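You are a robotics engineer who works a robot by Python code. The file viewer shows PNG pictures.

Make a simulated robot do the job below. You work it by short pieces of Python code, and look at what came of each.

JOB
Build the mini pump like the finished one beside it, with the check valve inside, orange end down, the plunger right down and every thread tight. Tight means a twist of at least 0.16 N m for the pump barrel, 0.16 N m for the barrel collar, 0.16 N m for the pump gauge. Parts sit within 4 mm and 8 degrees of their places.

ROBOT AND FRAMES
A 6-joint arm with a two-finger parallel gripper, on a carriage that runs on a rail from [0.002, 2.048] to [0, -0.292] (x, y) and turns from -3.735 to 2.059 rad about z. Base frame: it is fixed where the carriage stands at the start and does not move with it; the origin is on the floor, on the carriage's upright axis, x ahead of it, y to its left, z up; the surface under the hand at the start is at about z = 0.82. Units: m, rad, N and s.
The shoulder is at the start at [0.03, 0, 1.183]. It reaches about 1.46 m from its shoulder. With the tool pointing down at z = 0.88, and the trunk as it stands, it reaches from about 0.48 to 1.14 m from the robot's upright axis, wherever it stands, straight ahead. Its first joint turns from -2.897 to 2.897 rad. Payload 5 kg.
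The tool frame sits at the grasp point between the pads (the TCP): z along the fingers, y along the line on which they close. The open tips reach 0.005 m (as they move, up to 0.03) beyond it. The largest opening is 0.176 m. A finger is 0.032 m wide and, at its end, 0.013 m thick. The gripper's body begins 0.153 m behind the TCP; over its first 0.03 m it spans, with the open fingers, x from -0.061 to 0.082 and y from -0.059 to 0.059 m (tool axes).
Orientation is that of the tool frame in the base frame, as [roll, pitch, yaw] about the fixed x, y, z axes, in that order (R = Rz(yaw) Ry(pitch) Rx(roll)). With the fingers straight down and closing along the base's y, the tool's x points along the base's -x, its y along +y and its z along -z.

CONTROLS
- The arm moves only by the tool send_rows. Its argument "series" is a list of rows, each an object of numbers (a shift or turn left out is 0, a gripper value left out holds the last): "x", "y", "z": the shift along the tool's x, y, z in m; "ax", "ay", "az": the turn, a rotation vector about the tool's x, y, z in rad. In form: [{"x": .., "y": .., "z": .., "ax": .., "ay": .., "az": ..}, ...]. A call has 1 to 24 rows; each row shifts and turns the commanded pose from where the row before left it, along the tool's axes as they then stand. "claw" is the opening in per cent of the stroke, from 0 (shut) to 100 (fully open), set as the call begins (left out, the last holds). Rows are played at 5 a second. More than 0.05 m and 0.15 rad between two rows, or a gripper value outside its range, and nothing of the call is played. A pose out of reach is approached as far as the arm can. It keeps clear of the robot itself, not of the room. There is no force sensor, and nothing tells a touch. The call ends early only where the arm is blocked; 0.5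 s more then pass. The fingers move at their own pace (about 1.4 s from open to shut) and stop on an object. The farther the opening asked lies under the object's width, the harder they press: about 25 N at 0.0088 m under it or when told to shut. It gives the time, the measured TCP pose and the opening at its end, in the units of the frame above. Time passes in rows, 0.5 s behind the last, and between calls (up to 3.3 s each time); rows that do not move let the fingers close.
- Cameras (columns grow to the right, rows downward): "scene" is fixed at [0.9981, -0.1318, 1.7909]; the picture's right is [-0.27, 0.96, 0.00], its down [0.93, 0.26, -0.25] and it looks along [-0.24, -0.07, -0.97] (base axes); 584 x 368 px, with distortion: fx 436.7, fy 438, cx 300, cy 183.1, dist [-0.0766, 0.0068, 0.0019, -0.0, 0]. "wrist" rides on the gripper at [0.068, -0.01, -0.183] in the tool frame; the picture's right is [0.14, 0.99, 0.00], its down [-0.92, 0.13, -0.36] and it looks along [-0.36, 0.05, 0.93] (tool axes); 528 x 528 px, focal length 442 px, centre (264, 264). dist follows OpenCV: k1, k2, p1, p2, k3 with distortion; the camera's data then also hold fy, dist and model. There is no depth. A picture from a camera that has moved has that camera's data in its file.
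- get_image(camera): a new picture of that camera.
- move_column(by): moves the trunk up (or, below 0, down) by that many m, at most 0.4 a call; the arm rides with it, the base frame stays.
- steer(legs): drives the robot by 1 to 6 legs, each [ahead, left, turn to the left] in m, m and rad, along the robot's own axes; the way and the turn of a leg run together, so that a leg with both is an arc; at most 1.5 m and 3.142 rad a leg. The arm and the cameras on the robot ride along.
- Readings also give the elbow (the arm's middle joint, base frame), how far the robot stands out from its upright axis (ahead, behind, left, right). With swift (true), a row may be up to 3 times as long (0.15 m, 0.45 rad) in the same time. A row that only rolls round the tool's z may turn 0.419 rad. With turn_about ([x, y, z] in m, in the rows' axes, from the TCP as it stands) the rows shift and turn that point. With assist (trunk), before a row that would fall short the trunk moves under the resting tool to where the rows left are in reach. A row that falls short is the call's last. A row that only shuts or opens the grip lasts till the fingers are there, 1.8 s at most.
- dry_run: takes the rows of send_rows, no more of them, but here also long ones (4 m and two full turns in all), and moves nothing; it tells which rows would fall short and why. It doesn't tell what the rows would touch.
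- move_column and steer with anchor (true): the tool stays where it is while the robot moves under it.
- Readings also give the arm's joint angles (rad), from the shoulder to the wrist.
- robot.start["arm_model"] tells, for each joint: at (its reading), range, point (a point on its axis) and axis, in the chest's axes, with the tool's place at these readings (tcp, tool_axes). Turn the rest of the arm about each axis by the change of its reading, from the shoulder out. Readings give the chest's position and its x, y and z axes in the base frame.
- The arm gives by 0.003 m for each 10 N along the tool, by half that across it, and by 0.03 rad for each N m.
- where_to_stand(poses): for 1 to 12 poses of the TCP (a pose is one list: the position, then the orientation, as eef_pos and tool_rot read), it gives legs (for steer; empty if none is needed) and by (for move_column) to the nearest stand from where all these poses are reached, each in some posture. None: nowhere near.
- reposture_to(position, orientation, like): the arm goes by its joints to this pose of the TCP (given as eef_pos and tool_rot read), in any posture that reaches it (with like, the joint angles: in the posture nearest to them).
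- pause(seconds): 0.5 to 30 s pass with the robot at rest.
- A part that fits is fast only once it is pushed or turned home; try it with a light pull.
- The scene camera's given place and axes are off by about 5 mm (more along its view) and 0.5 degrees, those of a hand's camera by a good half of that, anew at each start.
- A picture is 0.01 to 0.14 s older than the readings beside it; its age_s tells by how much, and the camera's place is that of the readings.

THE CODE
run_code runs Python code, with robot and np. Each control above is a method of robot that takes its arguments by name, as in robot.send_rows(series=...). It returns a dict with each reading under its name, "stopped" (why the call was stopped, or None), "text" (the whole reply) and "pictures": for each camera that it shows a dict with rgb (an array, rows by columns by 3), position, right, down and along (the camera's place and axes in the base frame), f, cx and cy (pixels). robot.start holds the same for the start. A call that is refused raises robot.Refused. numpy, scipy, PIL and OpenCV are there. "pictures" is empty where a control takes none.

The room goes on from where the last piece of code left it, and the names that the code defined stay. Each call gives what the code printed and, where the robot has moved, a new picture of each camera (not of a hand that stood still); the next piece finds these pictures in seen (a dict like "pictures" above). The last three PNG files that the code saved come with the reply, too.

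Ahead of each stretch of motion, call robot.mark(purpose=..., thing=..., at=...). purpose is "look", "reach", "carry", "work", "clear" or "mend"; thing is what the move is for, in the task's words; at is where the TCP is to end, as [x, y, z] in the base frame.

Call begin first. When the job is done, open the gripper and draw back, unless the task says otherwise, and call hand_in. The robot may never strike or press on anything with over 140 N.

Request:
begin()

```text
The code runs in /workdir/runs/start0.
time: 0.0
eef_pos: [0.638, -0.2728, 1.1813]
tool_rot: [-3.141, 0.001, 3.141]
grip_width: 0.1761
joint angles: [0.421, 0.361, 0.0, 1.89, 0.0, 0.89, -0.421]
elbow: [0.2754, -0.1082, 1.7736]
trunk travel left (down, up): [-0.15, 0.2]
robot x, y, heading: [0.0011, -0.0004, -0.002]
stands out: [0.706, 0.247, 2.278, 0.523]
chest position: [0.0005, 0.001, 1.1833]
chest axes: [[1.0, 0.0, 0.0], [0.0, 1.0, 0.0], [0.0, 0.0, 1.0]]
at 0 s; pictures: scene, wrist
```

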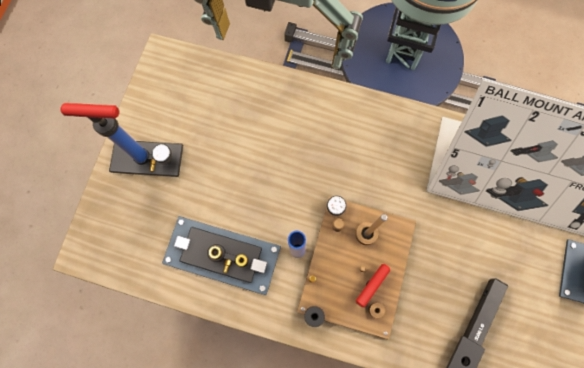

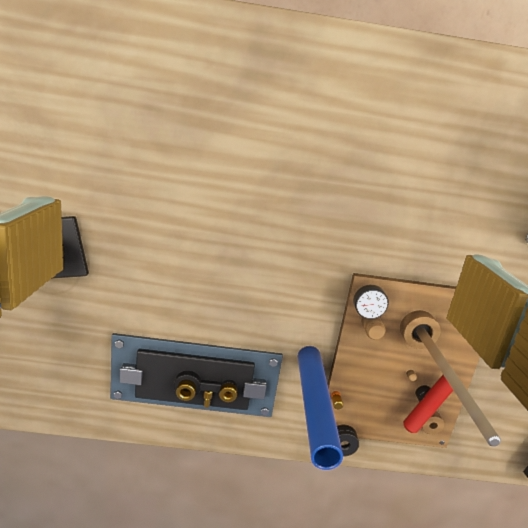

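```python
import numpy as np, cv2
from PIL import Image
print(robot.start.keys())
for k,v in robot.start.items():
    if k not in ('pictures',): print(k, v)
P0=robot.start['pictures']
for c,p in P0.items():
    print(c,{k:(v if k!='rgb' else v.shape) for k,v in p.items()})
def crop(p,box,s,name):
    im=Image.fromarray(p['rgb'] if isinstance(p,dict) else p).crop(box)
    im=im.resize((int(im.width*s),int(im.height*s)),Image.BICUBIC); im.save(name)
crop(P0['scene'],(40,80,240,200),6,'a.png')
crop(P0['scene'],(150,180,430,350),4.5,'b.png')
crop(P0['wrist'],(280,250,528,490),4.5,'c.png')
```

```text
dict_keys(['stopped', 'text', 'time', 'eef_pos', 'tool_rot', 'grip_width', 'joint angles', 'elbow', 'trunk travel left (down, up)', 'robot x, y, heading', 'stands out', 'chest position', 'chest axes', 'pictures', 'arm_model'])
stopped None
text time: 0.0
eef_pos: [0.638, -0.2728, 1.1813]
tool_rot: [-3.141, 0.001, 3.141]
grip_width: 0.1761
joint angles: [0.421, 0.361, 0.0, 1.89, 0.0, 0.89, -0.421]
elbow: [0.2754, -0.1082, 1.7736]
trunk travel left (down, up): [-0.15, 0.2]
robot x, y, heading: [0.0011, -0.0004, -0.002]
stands out: [0.706, 0.247, 2.278, 0.523]
chest position: [0.0005, 0.001, 1.1833]
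chest axes: [[1.0, 0.0, 0.0], [0.0, 1.0, 0.0], [0.0, 0.0, 1.0]]
time 0.0
eef_pos [0.638, -0.2728, 1.1813]
tool_rot [-3.141, 0.001, 3.141]
grip_width 0.1761
joint angles [0.421, 0.361, 0.0, 1.89, 0.0, 0.89, -0.421]
elbow [0.2754, -0.1082, 1.7736]
trunk travel left (down, up) [-0.15, 0.2]
robot x, y, heading [0.0011, -0.0004, -0.002]
stands out [0.706, 0.247, 2.278, 0.523]
chest position [0.0005, 0.001, 1.1833]
chest axes [[1.0, 0.0, 0.0], [0.0, 1.0, 0.0], [0.0, 0.0, 1.0]]
arm_model {'at': [0.4208, 0.36059, 0.0, 1.89037, 0.0, 0.89082, -0.4208], 'range': [[-2.86234, 2.86234], [-1.46608, 2.05949], [0.0, 0.0], [0.03491, 2.56563], [-2.86234, 2.86234], [-2.00713, 2.00713], [-3.00197, 3.00197]], 'point': [[0.03, 0.0, -0.178], [0.03, 0.0, 0.0], [0.0928, -0.0281, 0.1823], [0.2776, -0.1108, 0.592], [0.4103, -0.1702, 0.5323], [0.6373, -0.2718, 0.3311], [0.6373, -0.2718, 0.2611]], 'axis': [[0.0, 0.0, -1.0], [0.4085, 0.9128, 0.0], [0.0, 0.0, 0.0], [0.4085, 0.9128, 0.0], [0.7097, -0.3176, -0.6288], [0.4084, 0.9128, 0.0], [0.0, 0.0, -1.0]], 'slides': [False, False, False, False, False, False, False], 'tcp': [0.6373, -0.2718, -0.0019], 'tool_axes': [[-1.0, -0.0001, 0.0], [-0.0001, 1.0, 0.0], [0.0, 0.0, -1.0]]}
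scene {'position': array([ 0.9981, -0.1318,  1.7909]), 'right': array([-0.2721,  0.9623,  0.    ]), 'down': array([ 0.9315,  0.2634, -0.2508]), 'along': array([-0.2414, -0.0682, -0.968 ]), 'f': 436.7, 'cx': 300.0, 'cy': 183.1, 'fy': 438.0, 'dist': array([-0.0766,  0.0068,  0.0019, -0.    ,  0.    ]), 'model': 'radial', 'age_s': 0.069, 'rgb': (368, 584, 3)}
wrist {'position': array([ 0.5687, -0.2812,  1.365 ]), 'right': array([-0.1371,  0.9906,  0.001 ]), 'down': array([0.9239, 0.1275, 0.3608]), 'along': array([ 0.3573,  0.0504, -0.9326]), 'f': 442.2, 'cx': 264.0, 'cy': 264.0, 'age_s': 0.028, 'rgb': (528, 528, 3)}
at 0 s; pictures: a.png, b.png, c.png
```

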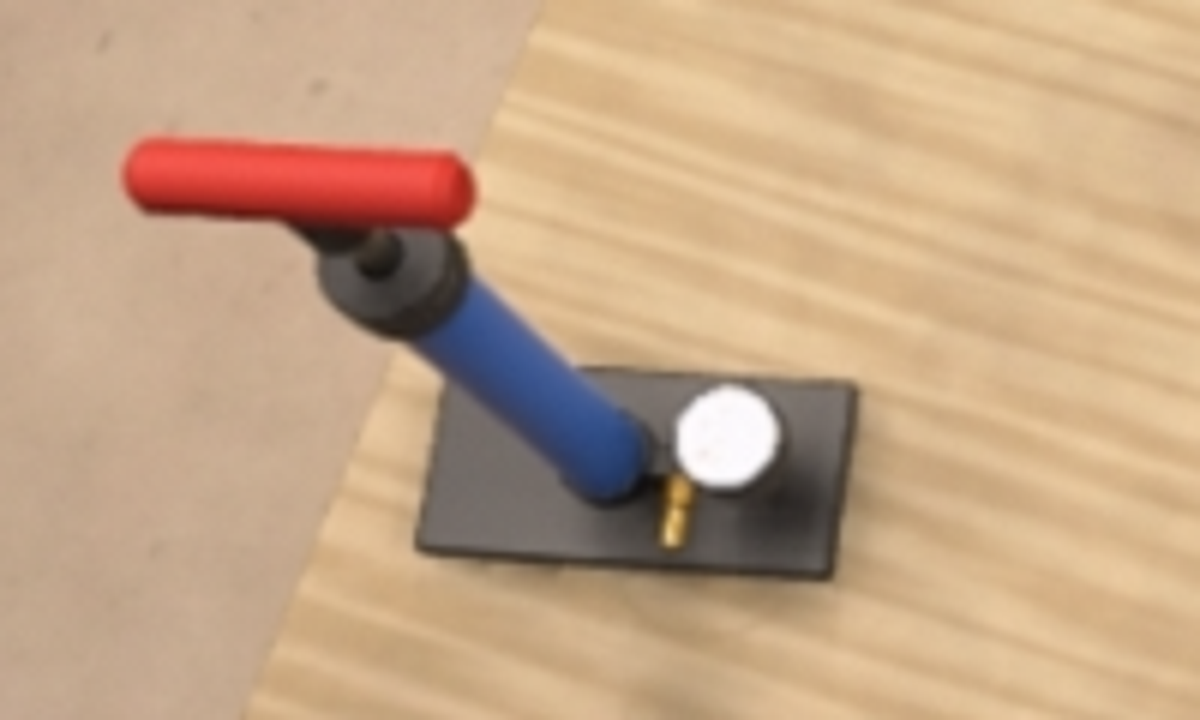

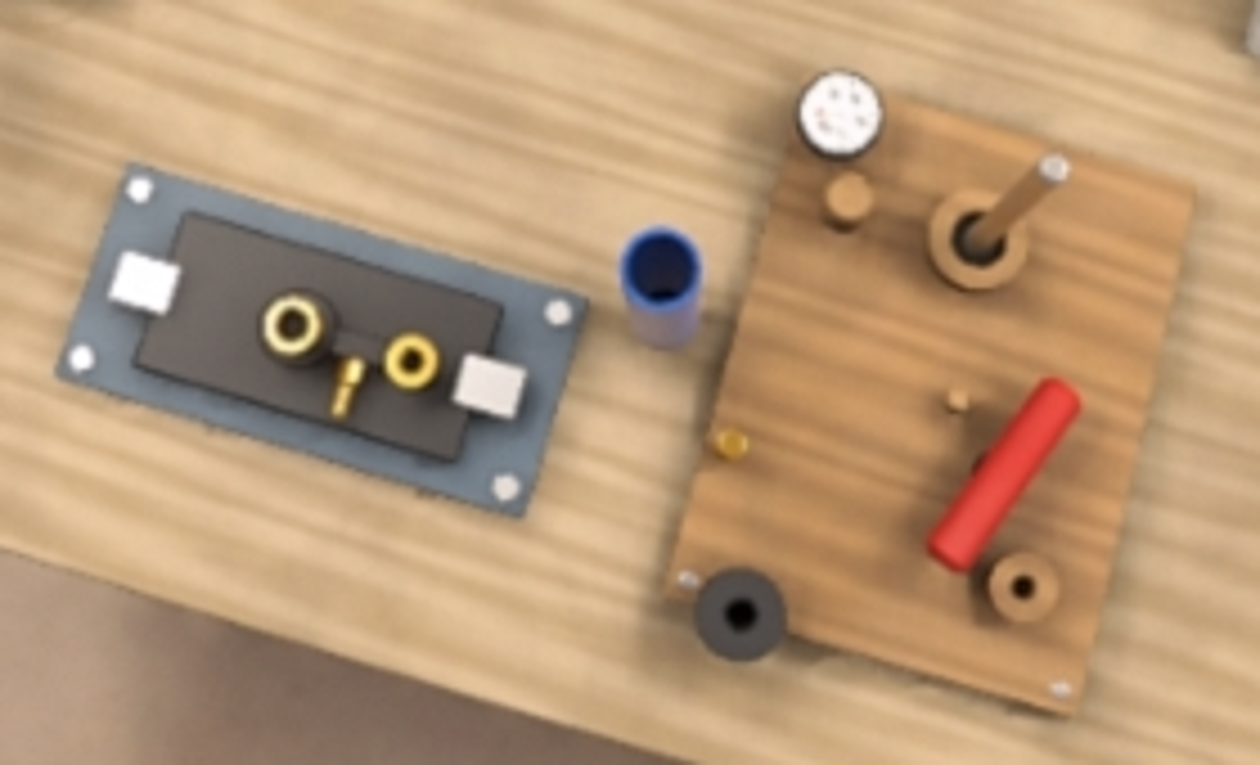

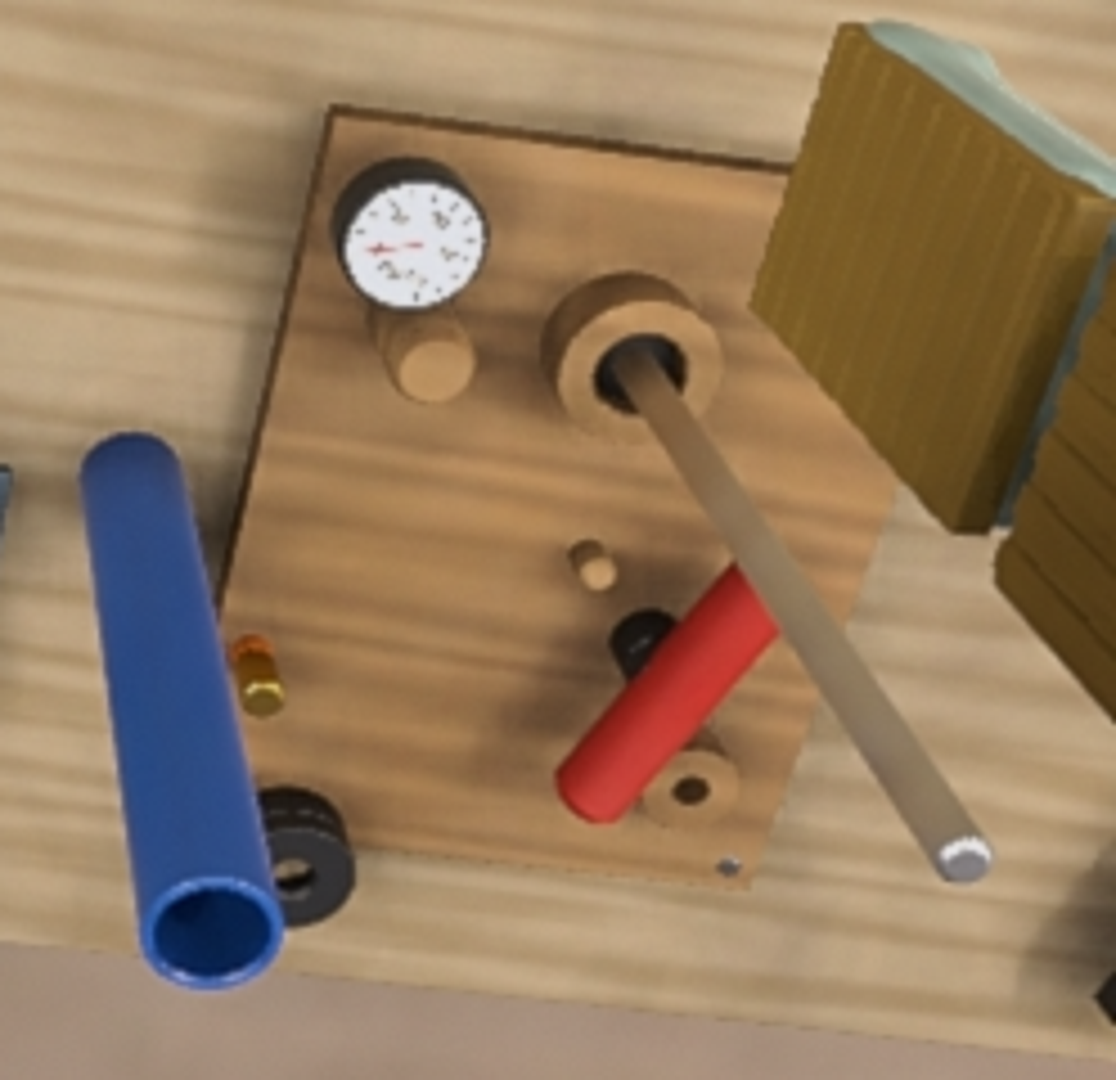

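```python
from scipy.spatial.transform import Rotation as Rot
from scipy.optimize import least_squares
def cam_R(p): return np.array([p['right'],p['down'],p['along']],float)
def proj(p,X):
    X=np.atleast_2d(np.array(X,float))
    c=(X-np.array(p['position']))@cam_R(p).T
    x=c[:,0]/c[:,2]; y=c[:,1]/c[:,2]
    if 'dist' in p and p['dist'] is not None:
        k1,k2,p1,p2,k3=p['dist']; r2=x*x+y*y; s=1+k1*r2+k2*r2**2+k3*r2**3
        x,y=x*s+2*p1*x*y+p2*(r2+2*x*x), y*s+p1*(r2+2*y*y)+2*p2*x*y
    return np.stack([p['f']*x+p['cx'],p.get('fy',p['f'])*y+p['cy']],1)
def ray(p,uv):
    x=(uv[0]-p['cx'])/p['f']; y=(uv[1]-p['cy'])/p.get('fy',p['f'])
    if 'dist' in p and p['dist'] is not None:
        K=np.array([[p['f'],0,p['cx']],[0,p.get('fy',p['f']),p['cy']],[0,0,1]])
        x,y=cv2.undistortPoints(np.array([[uv]],float),K,np.array(p['dist'],float))[0,0]
    d=np.array([x,y,1.])@cam_R(p); return np.array(p['position'],float),d/np.linalg.norm(d)
def onz(p,uv,z):
    o,d=ray(p,uv); return o+d*(z-o[2])/d[2]
def tri(obs):
    A=np.zeros((3,3));b=np.zeros(3)
    for p,uv in obs:
        o,d=ray(p,uv); M=np.eye(3)-np.outer(d,d); A+=M;b+=M@o
    X=np.linalg.solve(A,b)
    return X,[np.round(proj(p,X)[0]-np.array(uv),1) for p,uv in obs]
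def avgpic(cam,n=6):
    ps=[robot.get_image(camera=cam)['pictures'][cam] for _ in range(n)]
    p=dict(ps[-1]); p['rgb']=np.mean([q['rgb'].astype(float) for q in ps],0).round().astype(np.uint8)
    print('std',np.std([q['rgb'].astype(float) for q in ps],0).mean())
    return p
from PIL import ImageDraw
def zoom(p,box,s,name,pts=None,grid=10,lines=None,gamma=1.0):
    a=p['rgb'] if isinstance(p,dict) else p
    if gamma!=1: a=(255*(a/255.)**gamma).astype(np.uint8)
    im=Image.fromarray(a).crop(box); im=im.resize((int(im.width*s),int(im.height*s)),Image.BICUBIC)
    d=ImageDraw.Draw(im)
    T=lambda u,v:((u+.5-box[0])*s,(v+.5-box[1])*s)
    if grid:
        for u in range(-(-box[0]//grid)*grid,box[2],grid):
            x=T(u,0)[0]; d.line([(x,0),(x,8)],fill=(255,0,255)); d.text((x+2,8),str(u),fill=(255,0,255))
        for v in range(-(-box[1]//grid)*grid,box[3],grid):
            y=T(0,v)[1]; d.line([(0,y),(8,y)],fill=(255,0,255)); d.text((10,y-5),str(v),fill=(255,0,255))
    if pts is not None:
        for u,v in pts:
            x,y=T(u,v); d.ellipse([x-1.5,y-1.5,x+1.5,y+1.5],fill=(0,255,0))
    if lines is not None:
        for L in lines:
            d.line([T(u,v) for u,v in L],fill=(0,255,0),width=1)
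    im.save(name)
S0=avgpic('scene'); W0=avgpic('wrist')
print({k:v for k,v in W0.items() if k!='rgb'})
zoom(W0,(100,320,290,430),6.5,'a.png')
zoom(W0,(290,270,510,480),5,'b.png')
zoom(S0,(280,185,420,345),7,'c.png')
```

```text
std 0.6640328846014414
std 2.5336747925041196
{'position': array([ 0.5687, -0.2812,  1.365 ]), 'right': array([-0.1371,  0.9906,  0.001 ]), 'down': array([0.9239, 0.1275, 0.3608]), 'along': array([ 0.3573,  0.0504, -0.9326]), 'f': 442.2, 'cx': 264.0, 'cy': 264.0, 'age_s': 0.028}
at 0 s; pictures: a.png, b.png, c.png
```

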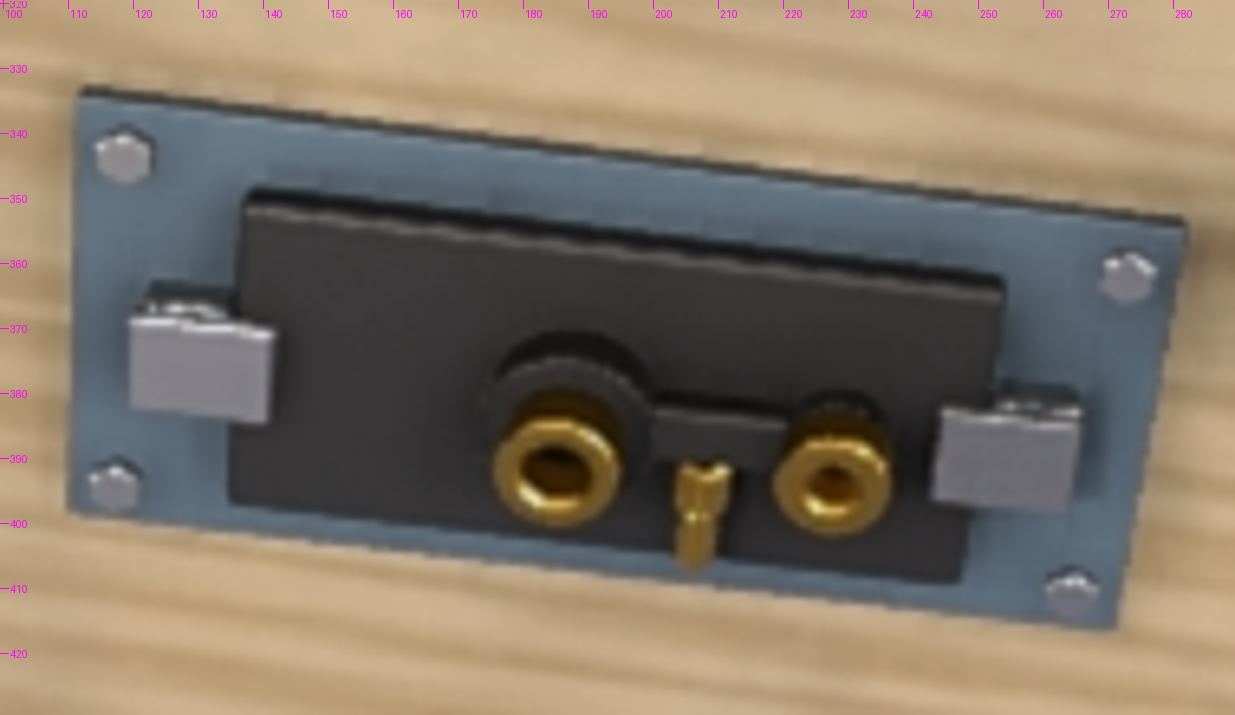

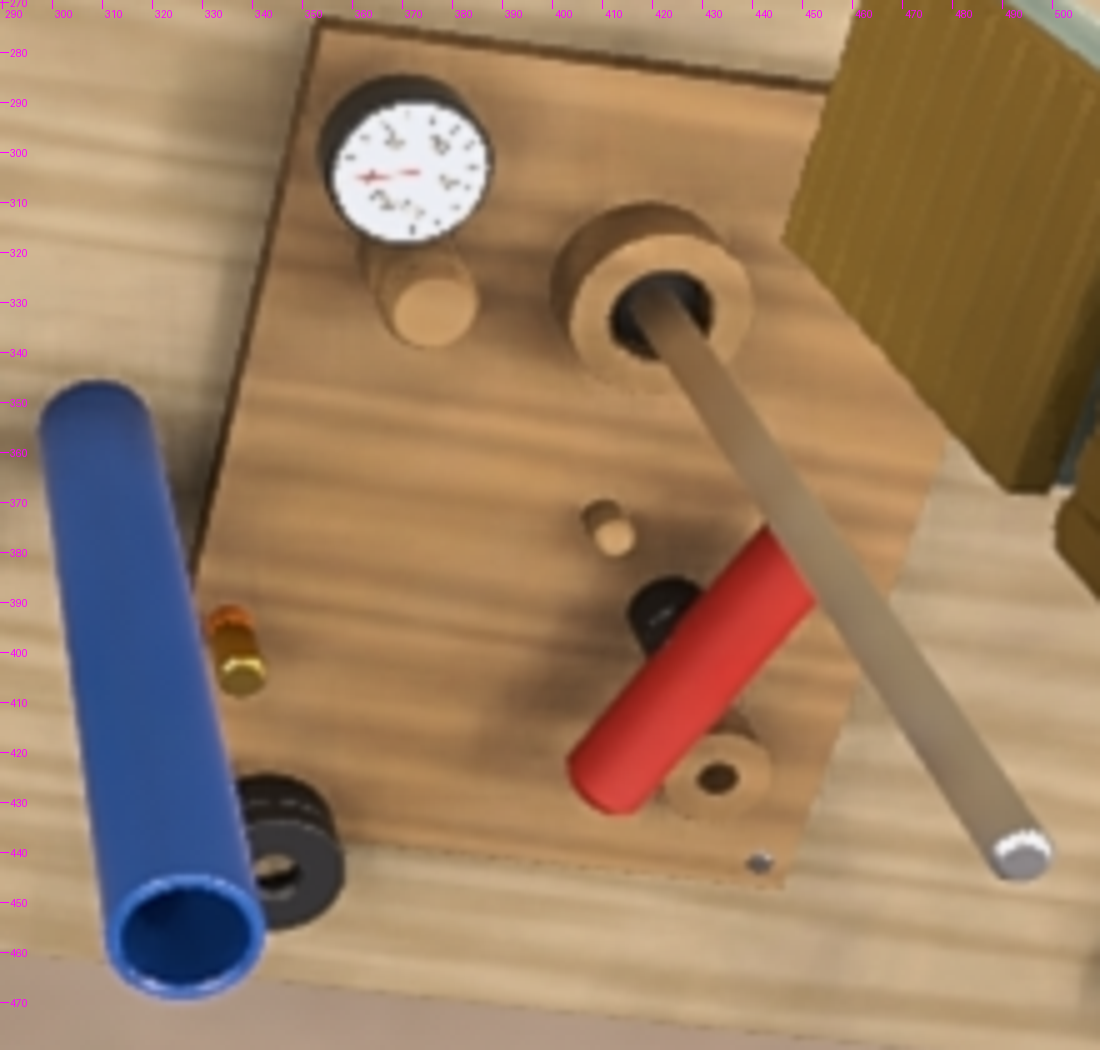

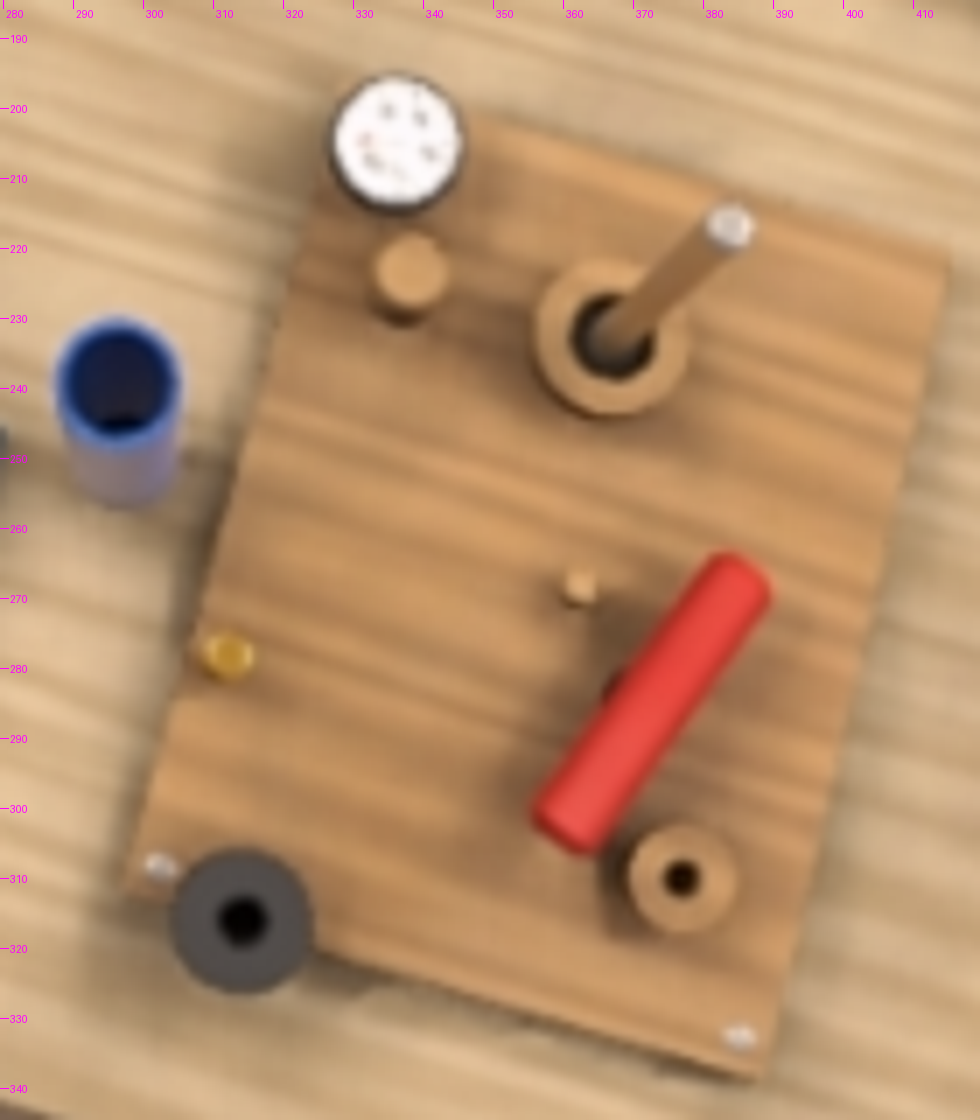

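```python
zoom(S0,(155,208,290,300),9,'a.png')
zoom(S0,(50,90,195,185),8,'b.png',gamma=0.7)
zoom(W0,(0,170,130,320),6,'c.png')
```

```text
at 0 s; pictures: a.png, b.png, c.png
```

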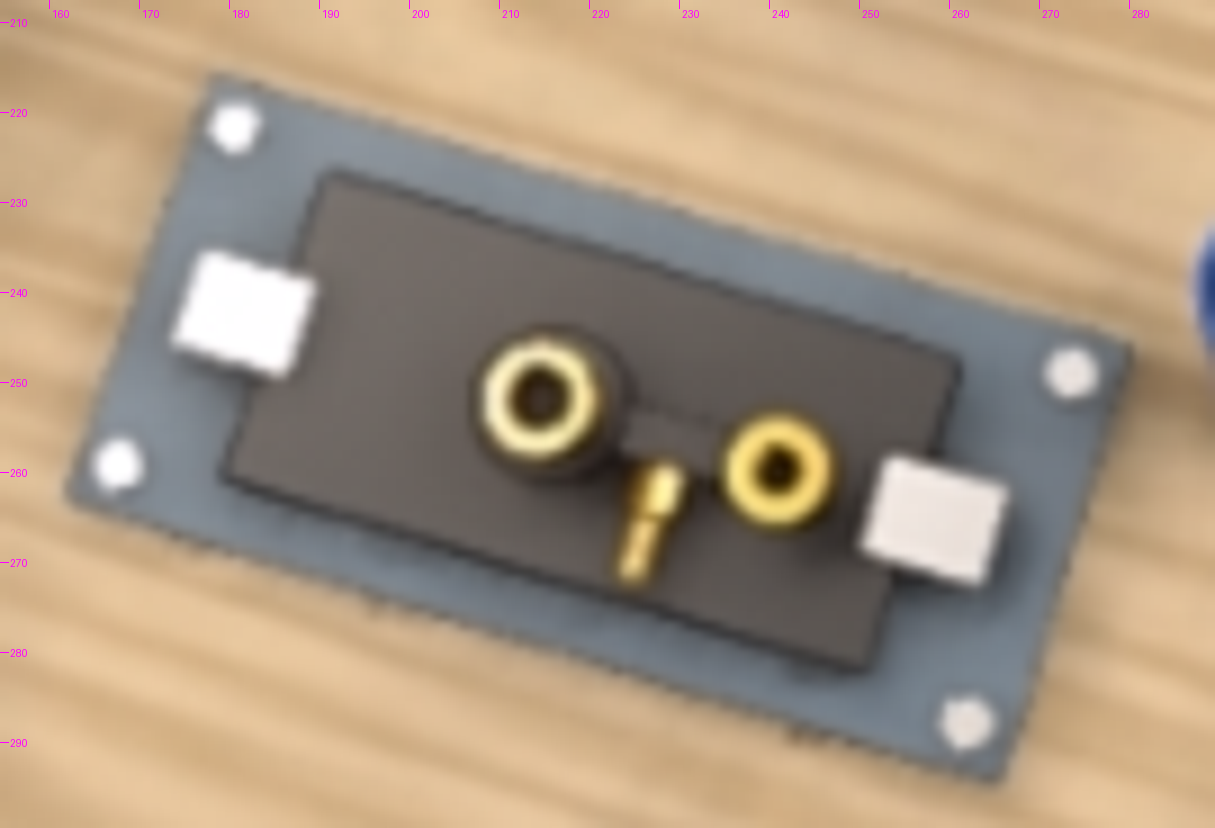

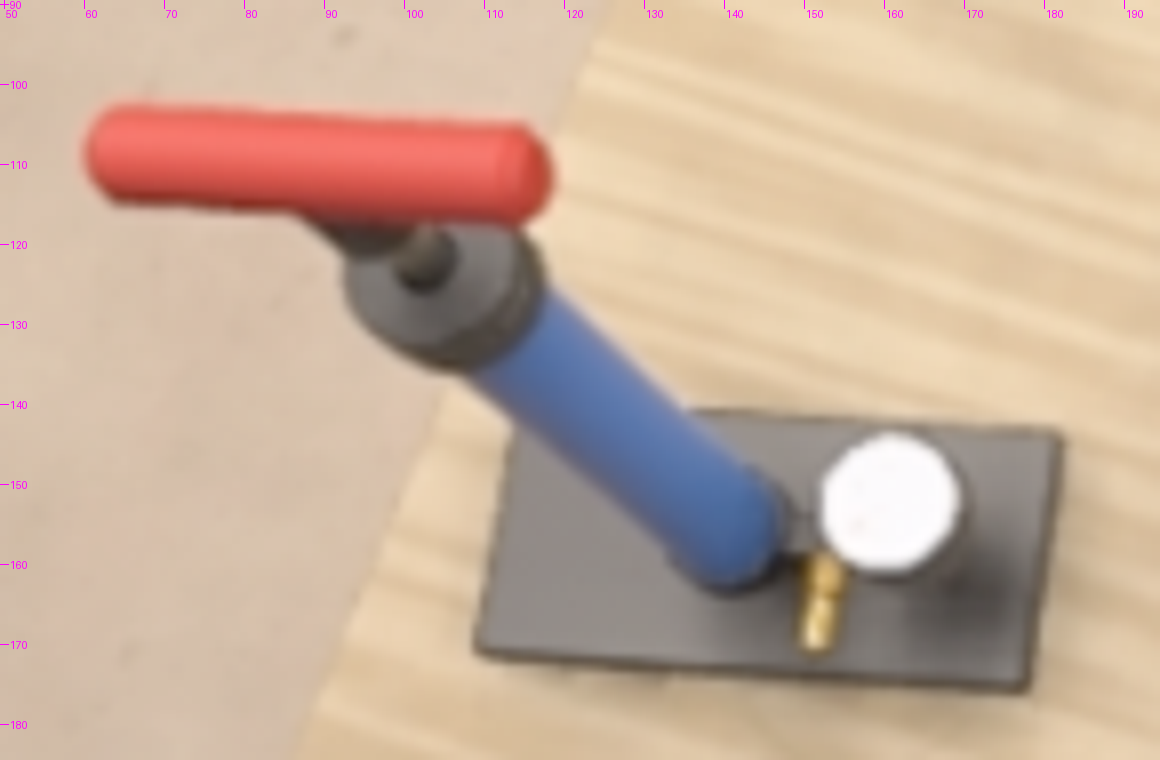

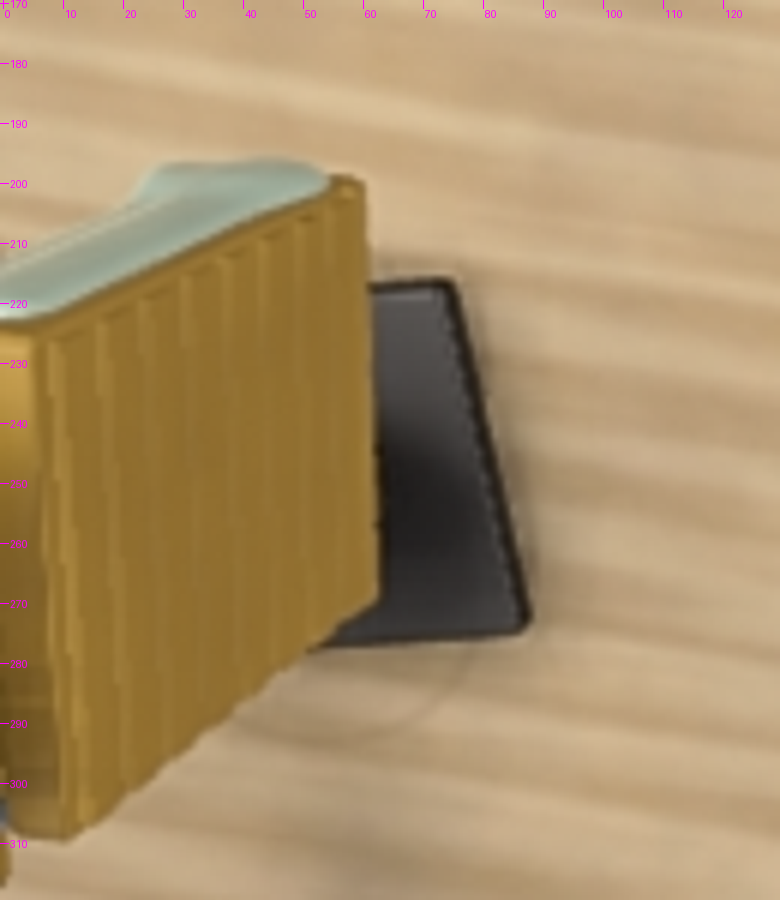

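```python
def uv(box,s,x,y): return (box[0]+x/s-.5, box[1]+y/s-.5)
wa=lambda x,y:uv((100,320),6.5,x,y); wb=lambda x,y:uv((290,270),5,x,y); sc=lambda x,y:uv((280,185),7,x,y); sa=lambda x,y:uv((155,208),9,x,y); sb=lambda x,y:uv((50,90),8,x,y); wc=lambda x,y:uv((0,170),6,x,y)
F0={
'bolt1':(wa(124,159),sa(234,127)),'bolt2':(wa(115,485),sa(118,464)),'bolt3':(wa(1128,279),sa(1071,372)),'bolt4':(wa(1072,594),sa(967,722)),
'boss':(wa(556,470),sa(540,399)),'gport':(wa(832,484),sa(777,470)),
'bc1':(wa(246,208),sa(328,172)),'bc2':(wa(1003,294),sa(960,360)),'bc3':(wa(961,583),sa(868,670)),'bc4':(wa(228,501),sa(222,478)),
'gauge':(wb(411,172),sc(397,141)),'peg':(wb(433,313),sc(411,270)),'holder':(wb(661,314),sc(612,336)),'rodtop':(wb(1022,857),sc(730,226)),
'smallpeg':(wb(615,537),sc(580,585)),'gholder':(wb(717,777),sc(681,878)),'screw':(wb(760,863),sc(739,1036)),
'valve':(wb(242,677),sc(229,655)),'collar':(wb(277,872),sc(243,921)),'barreltop':(wb(186,935),sc(118,382)),
'board1':(wb(783,888),sc(757,1081)),
'ref1':(wc(449,289),sb(1060,432)),'ref2':(wc(526,628),sb(1027,688)),
}
for k,(w,s) in F0.items():
    X,r=tri([(W0,w),(S0,s)]); print(k,X.round(4),r)
```

```text
bolt1 [ 0.9167 -0.4334  0.834 ] [array([ 1.6, -0.1]), array([-0.9, -0.3])]
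bolt2 [ 1.0025 -0.4339  0.8327] [array([ 1.7, -0.1]), array([-1. , -0.3])]
bolt3 [ 0.9178 -0.2171  0.8327] [array([ 1.7, -0.2]), array([-1.1, -0. ])]
bolt4 [ 1.004  -0.2174  0.8313] [array([ 1.6, -0.2]), array([-1.1, -0.1])]
boss [ 0.9605 -0.333   0.8639] [array([ 1.8, -0.2]), array([-1.1, -0.2])]
gport [ 0.9607 -0.2751  0.8579] [array([ 1.8, -0.2]), array([-1.1, -0.1])]
bc1 [ 0.9214 -0.4057  0.8398] [array([ 1.7, -0.1]), array([-1. , -0.3])]
bc2 [ 0.9227 -0.2436  0.8366] [array([ 1.8, -0.2]), array([-1.1, -0.1])]
bc3 [ 0.9989 -0.2432  0.838 ] [array([ 1.7, -0.2]), array([-1.2, -0.1])]
bc4 [ 0.9986 -0.407   0.8384] [array([ 1.9, -0.2]), array([-1.2, -0.3])]
gauge [ 0.7935 -0.1109  0.8664] [array([ 2. , -0.4]), array([-1.1,  0.2])]
peg [ 0.8314 -0.0967  0.8679] [array([ 2. , -0.4]), array([-1.1,  0.2])]
holder [ 0.8317 -0.031   0.8521] [array([ 2. , -0.4]), array([-1.1,  0.3])]
rodtop [ 0.8322 -0.0304  1.0475] [array([ 2.7, -0.3]), array([-1.2,  0.4])]
smallpeg [ 0.9069 -0.0213  0.8444] [array([ 1.8, -0.3]), array([-1.1,  0.2])]
gholder [0.9828 0.0286 0.8467] [array([ 1.7, -0.2]), array([-1.1,  0.2])]
screw [1.0227 0.0582 0.8342] [array([ 1.8, -0.2]), array([-1.2,  0.2])]
valve [ 0.9567 -0.1198  0.8594] [array([ 2. , -0.3]), array([-1.3,  0.1])]
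collar [ 1.0294 -0.0945  0.8532] [array([ 1.4, -0.2]), array([-1. ,  0.1])]
barreltop [ 0.9052 -0.167   1.0117] [array([ 2. , -0.3]), array([-1.2,  0. ])]
board1 [1.0334 0.068  0.8322] [array([ 0.9, -0.1]), array([-0.6,  0.1])]
ref1 [ 0.7428 -0.4912  0.8353] [array([1.3, 0.1]), array([-0.6, -0.3])]
ref2 [ 0.8177 -0.4759  0.833 ] [array([1.9, 0. ]), array([-1. , -0.4])]
at 0 s; pictures: none, as the robot has not moved
```

```python
zoom(S0,(170,0,400,90),5.5,'a.png')
zoom(W0,(420,230,528,440),5,'b.png')
def poseT(r): 
    return np.array(r['eef_pos'],float), Rot.from_euler('xyz',r['tool_rot']).as_matrix()
p0,R0=poseT(robot.start)
def intool(p,pose,uv_,y):
    o,d=ray(p,uv_); o=pose[1].T@(o-pose[0]); d=pose[1].T@d
    return o+d*(y-o[1])/d[1]
print('cam in tool',R0.T@(W0['position']-p0), cam_R(W0)@R0)
for q in [wc(363,182),wc(378,597),wc(50,335),wc(80,830)]:
    print(q,intool(W0,(p0,R0),q,-0.088).round(4))
print(robot.get_image(camera='wrist'))
```

```text
cam in tool [ 0.06911127 -0.00854998 -0.18376417] [[ 0.13768599  0.99051773 -0.00172472]
 [-0.92418461  0.12783423 -0.35995182]
 [-0.35633729  0.05116466  0.93292664]]
(60.0, 199.83333333333334) [ 0.0156 -0.088   0.0008]
(62.5, 269.0) [-0.0165 -0.088   0.0015]
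(7.833333333333334, 225.33333333333334) [ 0.0162 -0.088  -0.0401]
(12.833333333333334, 307.83333333333337) [-0.0147 -0.088  -0.0407]
{'stopped': None, 'text': 'taken', 'taken': '', 'pictures': {'wrist': {'position': array([ 0.5687, -0.2812,  1.365 ]), 'right': array([-0.1371,  0.9906,  0.001 ]), 'down': array([0.9239, 0.1275, 0.3608]), 'along': array([ 0.3573,  0.0504, -0.9326]), 'f': 442.2, 'cx': 264.0, 'cy': 264.0, 'age_s': 0.028, 'rgb': array([[[198, 168, 130],
        [197, 168, 130],
        [197, 168, 131],
        ...,
        [224, 201, 170],
        [224, 199, 169],
        [227, 202, 172]],

       [[199, 169, 131],
        [198, 169, 132],
        [199, 170, 132],
        ...,
        [222, 198, 168],
        [224, 199, 169],
        [224, 200, 169]],

       [[199, 171, 132],
        [199, 169, 131],
        [198, 168, 131],
        ...,
        [223, 199, 168],
        [223, 198, 168],
        [224, 200, 169]],

       ...,

       [[141, 128, 118],
        [141, 128, 118],
        [140, 127, 116],
        ...,
        [172, 149, 130],
        [172, 148, 130],
        [171, 148, 129]],

       [[140, 127, 117],
        [140, 126, 117],
        [141, 128, 118],
        ...,
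        [173, 149, 131],
        [173, 150, 131],
        [171, 149, 130]],

       [[139, 127, 117],
        [139, 125, 116],
        [139, 126, 116],
        ...,
        [173, 150, 131],
        [172, 150, 130],
        [171, 149, 130]]], shape=(528, 528, 3), dtype=uint8)}}}
at 0 s; pictures: a.png, b.png
```

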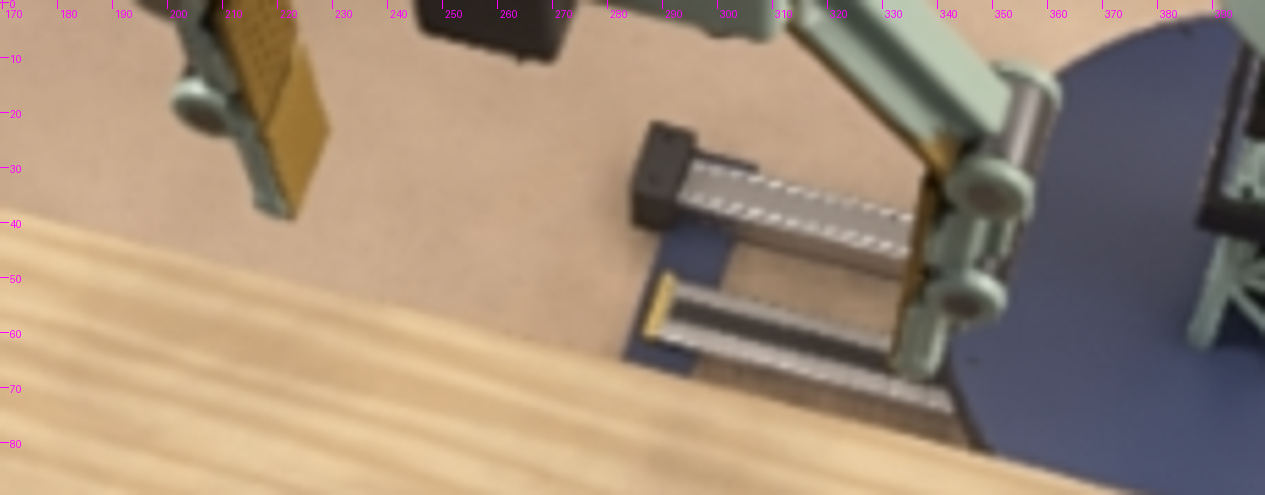

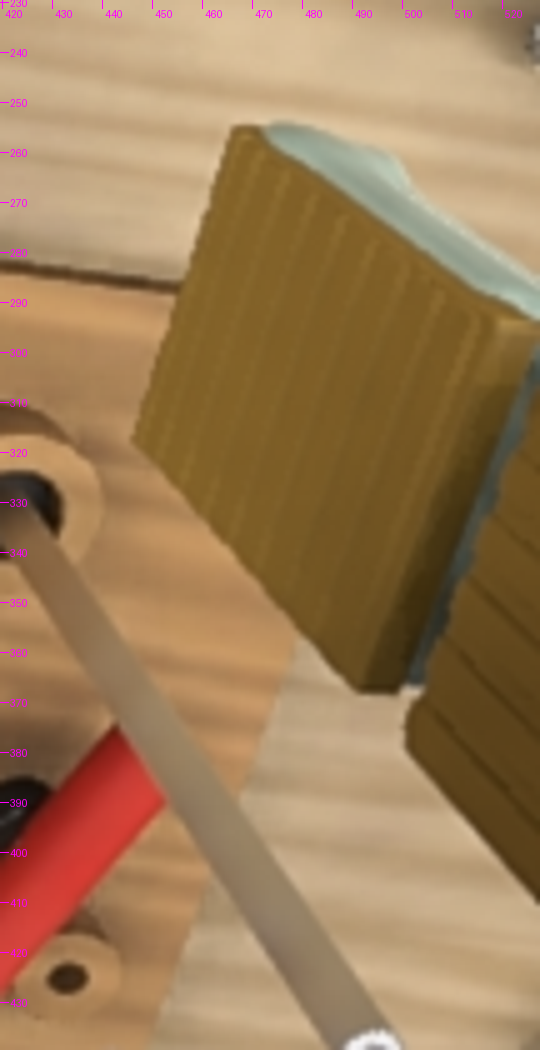

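```python
def Rdown(yaw):  # yaw=0: start orientation (camera towards the robot); + is anticlockwise from above
    return Rot.from_euler('z',yaw).as_matrix()@np.diag([-1.,1,-1])
CMD={'p':np.array([0.6373,-0.2718,1.1812]),'R':Rdown(0),'yaw':0.0}
LOG=[]; V={}
def fk(r):
    m=robot.start['arm_model']; q=list(r['joint angles'])
    p=np.array(m['tcp'],float); R=np.array(m['tool_axes'],float).T
    for i in range(6,-1,-1):
        a=np.array(m['axis'][i],float)
        if np.linalg.norm(a)<.5: continue
        Q=Rot.from_rotvec(a/np.linalg.norm(a)*(q[i]-m['at'][i])).as_matrix(); c=np.array(m['point'][i])
        p=c+Q@(p-c); R=Q@R
    return p+np.array([0,0,r['chest position'][2]]),R
def rows_from(poses,p=None,R=None):
    p=CMD['p'].copy() if p is None else p; R=CMD['R'].copy() if R is None else R; rows=[]
    for q,Q in poses:
        d=R.T@(q-p); w=Rot.from_matrix(R.T@Q).as_rotvec()
        rows.append({k:float(round(v,6)) for k,v in zip(['x','y','z','ax','ay','az'],list(d)+list(w)) if abs(v)>5e-7} or {'x':0.0}); p,R=q,Q
    return rows
def plan(wps,v=0.04,w=0.13,blend=0.04,nmin=2,tilt=None):
    # wps: list of (x,y,z,yaw); rounded corners, eased speed
    P=[np.r_[CMD['p'],CMD['yaw']]]+[np.array(a,float) for a in wps]
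    pts=[P[0]]
    for i in range(1,len(P)-1):
        a,b,c=P[i-1],P[i],P[i+1]; la=np.linalg.norm((b-a)[:3]); lc=np.linalg.norm((c-b)[:3])
        s=b+(a-b)*min(.5,blend/max(la,1e-6)); e=b+(c-b)*min(.5,blend/max(lc,1e-6))
        pts+= [(1-t)**2*s+2*t*(1-t)*b+t*t*e for t in np.linspace(0,1,15)]
    pts.append(P[-1]); pts=np.array(pts)
    d=np.diff(pts,axis=0); c=np.r_[0,np.cumsum(np.maximum(np.linalg.norm(d[:,:3],axis=1)/v,np.abs(d[:,3])/w)+1e-9)]
    n=max(nmin,int(np.ceil(c[-1]+(2 if c[-1]>3 else 0.5))))
    sp=np.ones(n)
    if n>=5: sp[0]=sp[-1]=.33; sp[1]=sp[-2]=.7
    s=np.cumsum(sp)/sp.sum()*c[-1]
    out=np.stack([np.interp(s,c,pts[:,k]) for k in range(4)],1)
    return out
TILT=np.eye(3)
def report(r):
    p,R=poseT(r); e=Rot.from_matrix(R@CMD['R'].T).as_rotvec(); f,FR=fk(r)
    print('t',r['time'],'stop',r['stopped'],'pos',p,'err mm',((p-CMD['p'])*1e3).round(1),'fk-cmd',((f-CMD['p'])*1e3).round(1),'rot err',e.round(4),'w',r['grip_width'],'q',r['joint angles'],'chest',r['chest position'][2])
def send(path,claw=None,quiet=False,**kw):
    poses=[(a[:3].copy(),TILT@Rdown(a[3])) for a in np.array(path,float)]
    r=None
    for i in range(0,len(poses),24):
        ch=poses[i:i+24]; rows=rows_from(ch); k=dict(kw)
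        if claw is not None and i==0: k['claw']=float(claw)
        r=robot.send_rows(series=rows,**k)
        CMD['p'],CMD['R']=ch[-1]; CMD['yaw']=float(path[i+len(ch)-1][3]); LOG.append((dict(CMD),{k:v for k,v in r.items() if k!='pictures'}))
        if not quiet or r['stopped']: report(r)
        if r['stopped']: print('STOPPED',r['text']); break
    return r
def go(wps,claw=None,**kw): return send(plan(wps,**kw),claw)
def grip(width): return send([np.r_[CMD['p'],CMD['yaw']]],claw=100*width/0.176)
def snap(name,n=5,scene=True):
    ps=[robot.get_image(camera='wrist')['pictures']['wrist'] for _ in range(n)]
    p=dict(ps[-1]); p['rgb']=np.mean([q['rgb'].astype(float) for q in ps],0).round().astype(np.uint8)
    p['cmd']=dict(CMD); p['read']=LOG[-1][1]; V[name]=p
    if scene: p['scene']=robot.get_image(camera='scene')['pictures']['scene']
    print(name,'cam in cmd tool',(CMD['R'].T@(p['position']-CMD['p'])).round(4))
    return p
W0['cmd']=dict(CMD); W0['read']={k:v for k,v in robot.start.items() if k!='pictures'}; V['w0']=W0
path=plan([(0.957,-0.120,1.10,0)])
print(len(path)); d=robot.dry_run(series=rows_from([(a[:3],Rdown(a[3])) for a in path])); print(d['text'])
robot.mark(purpose='reach',thing='check valve',at=[0.957,-0.120,0.877])
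r=send(path,claw=20); print(r['text']); print(r['pictures'].keys())
p=snap('w1'); zoom(p,(0,0,528,528),2,'a.png',grid=50)
```

```text
12
every row is in reach
t 2.9 stop None pos [ 0.9527 -0.1222  1.1012] err mm [-4.3 -2.2  1.2] fk-cmd [-2.2 -1.9  0.8] rot err [-0.0006  0.     -0.0016] w 0.0356 q [0.131, 0.791, 0.0, 1.253, 0.0, 1.098, -0.127] chest 1.1833
time: 2.9
eef_pos: [0.9527, -0.1222, 1.1012]
tool_rot: [-3.141, 0.0, 3.14]
grip_width: 0.0356
joint angles: [0.131, 0.791, 0.0, 1.253, 0.0, 1.098, -0.127]
elbow: [0.5224, -0.0654, 1.6101]
joints allow a turn about the tool's z of: [3.142, -2.793]
trunk travel left (down, up): [-0.15, 0.2]
robot x, y, heading: [0.0011, -0.0004, -0.002]
stands out: [1.016, 0.247, 2.278, 0.523]
chest position: [0.0004, 0.001, 1.1833]
chest axes: [[1.0, 0.0, 0.0001], [0.0, 1.0, 0.0], [-0.0001, 0.0, 1.0]]
dict_keys([])
w1 cam in cmd tool [ 0.0708 -0.0114 -0.1841]
at 3 s; pictures: scene, wrist, a.png
```

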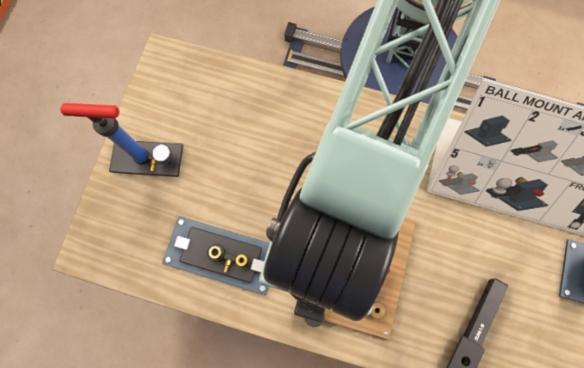

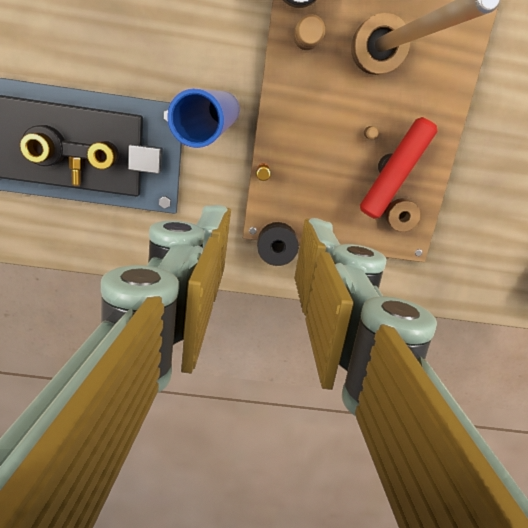

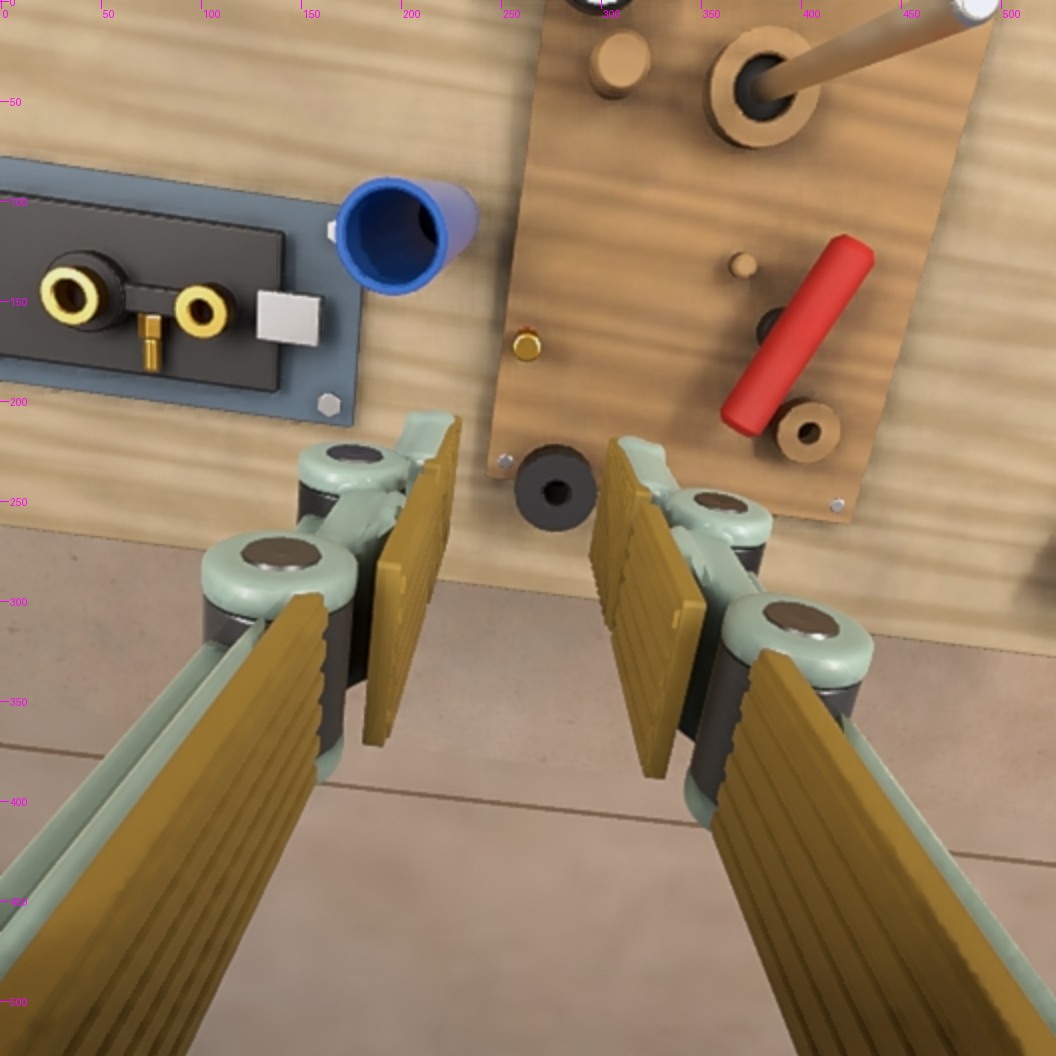

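```python
p=V['w1']; print({k:v for k,v in p.items() if k not in('rgb','scene','read','cmd')})
print(robot.get_image(camera='wrist')['pictures']['wrist']['position'])
zoom(p,(180,150,340,300),7,'a.png')
zoom(p,(0,80,250,220),5,'b.png')
zoom(p,(280,0,510,270),4,'c.png')
```

```text
{'position': array([ 0.8862, -0.1314,  1.2841]), 'right': array([-1.362e-01,  9.907e-01, -6.000e-04]), 'down': array([0.9237, 0.1273, 0.3614]), 'along': array([ 0.358 ,  0.0486, -0.9324]), 'f': 442.2, 'cx': 264.0, 'cy': 264.0, 'age_s': 0.026}
[ 0.8862 -0.1314  1.2841]
at 3 s; pictures: a.png, b.png, c.png
```

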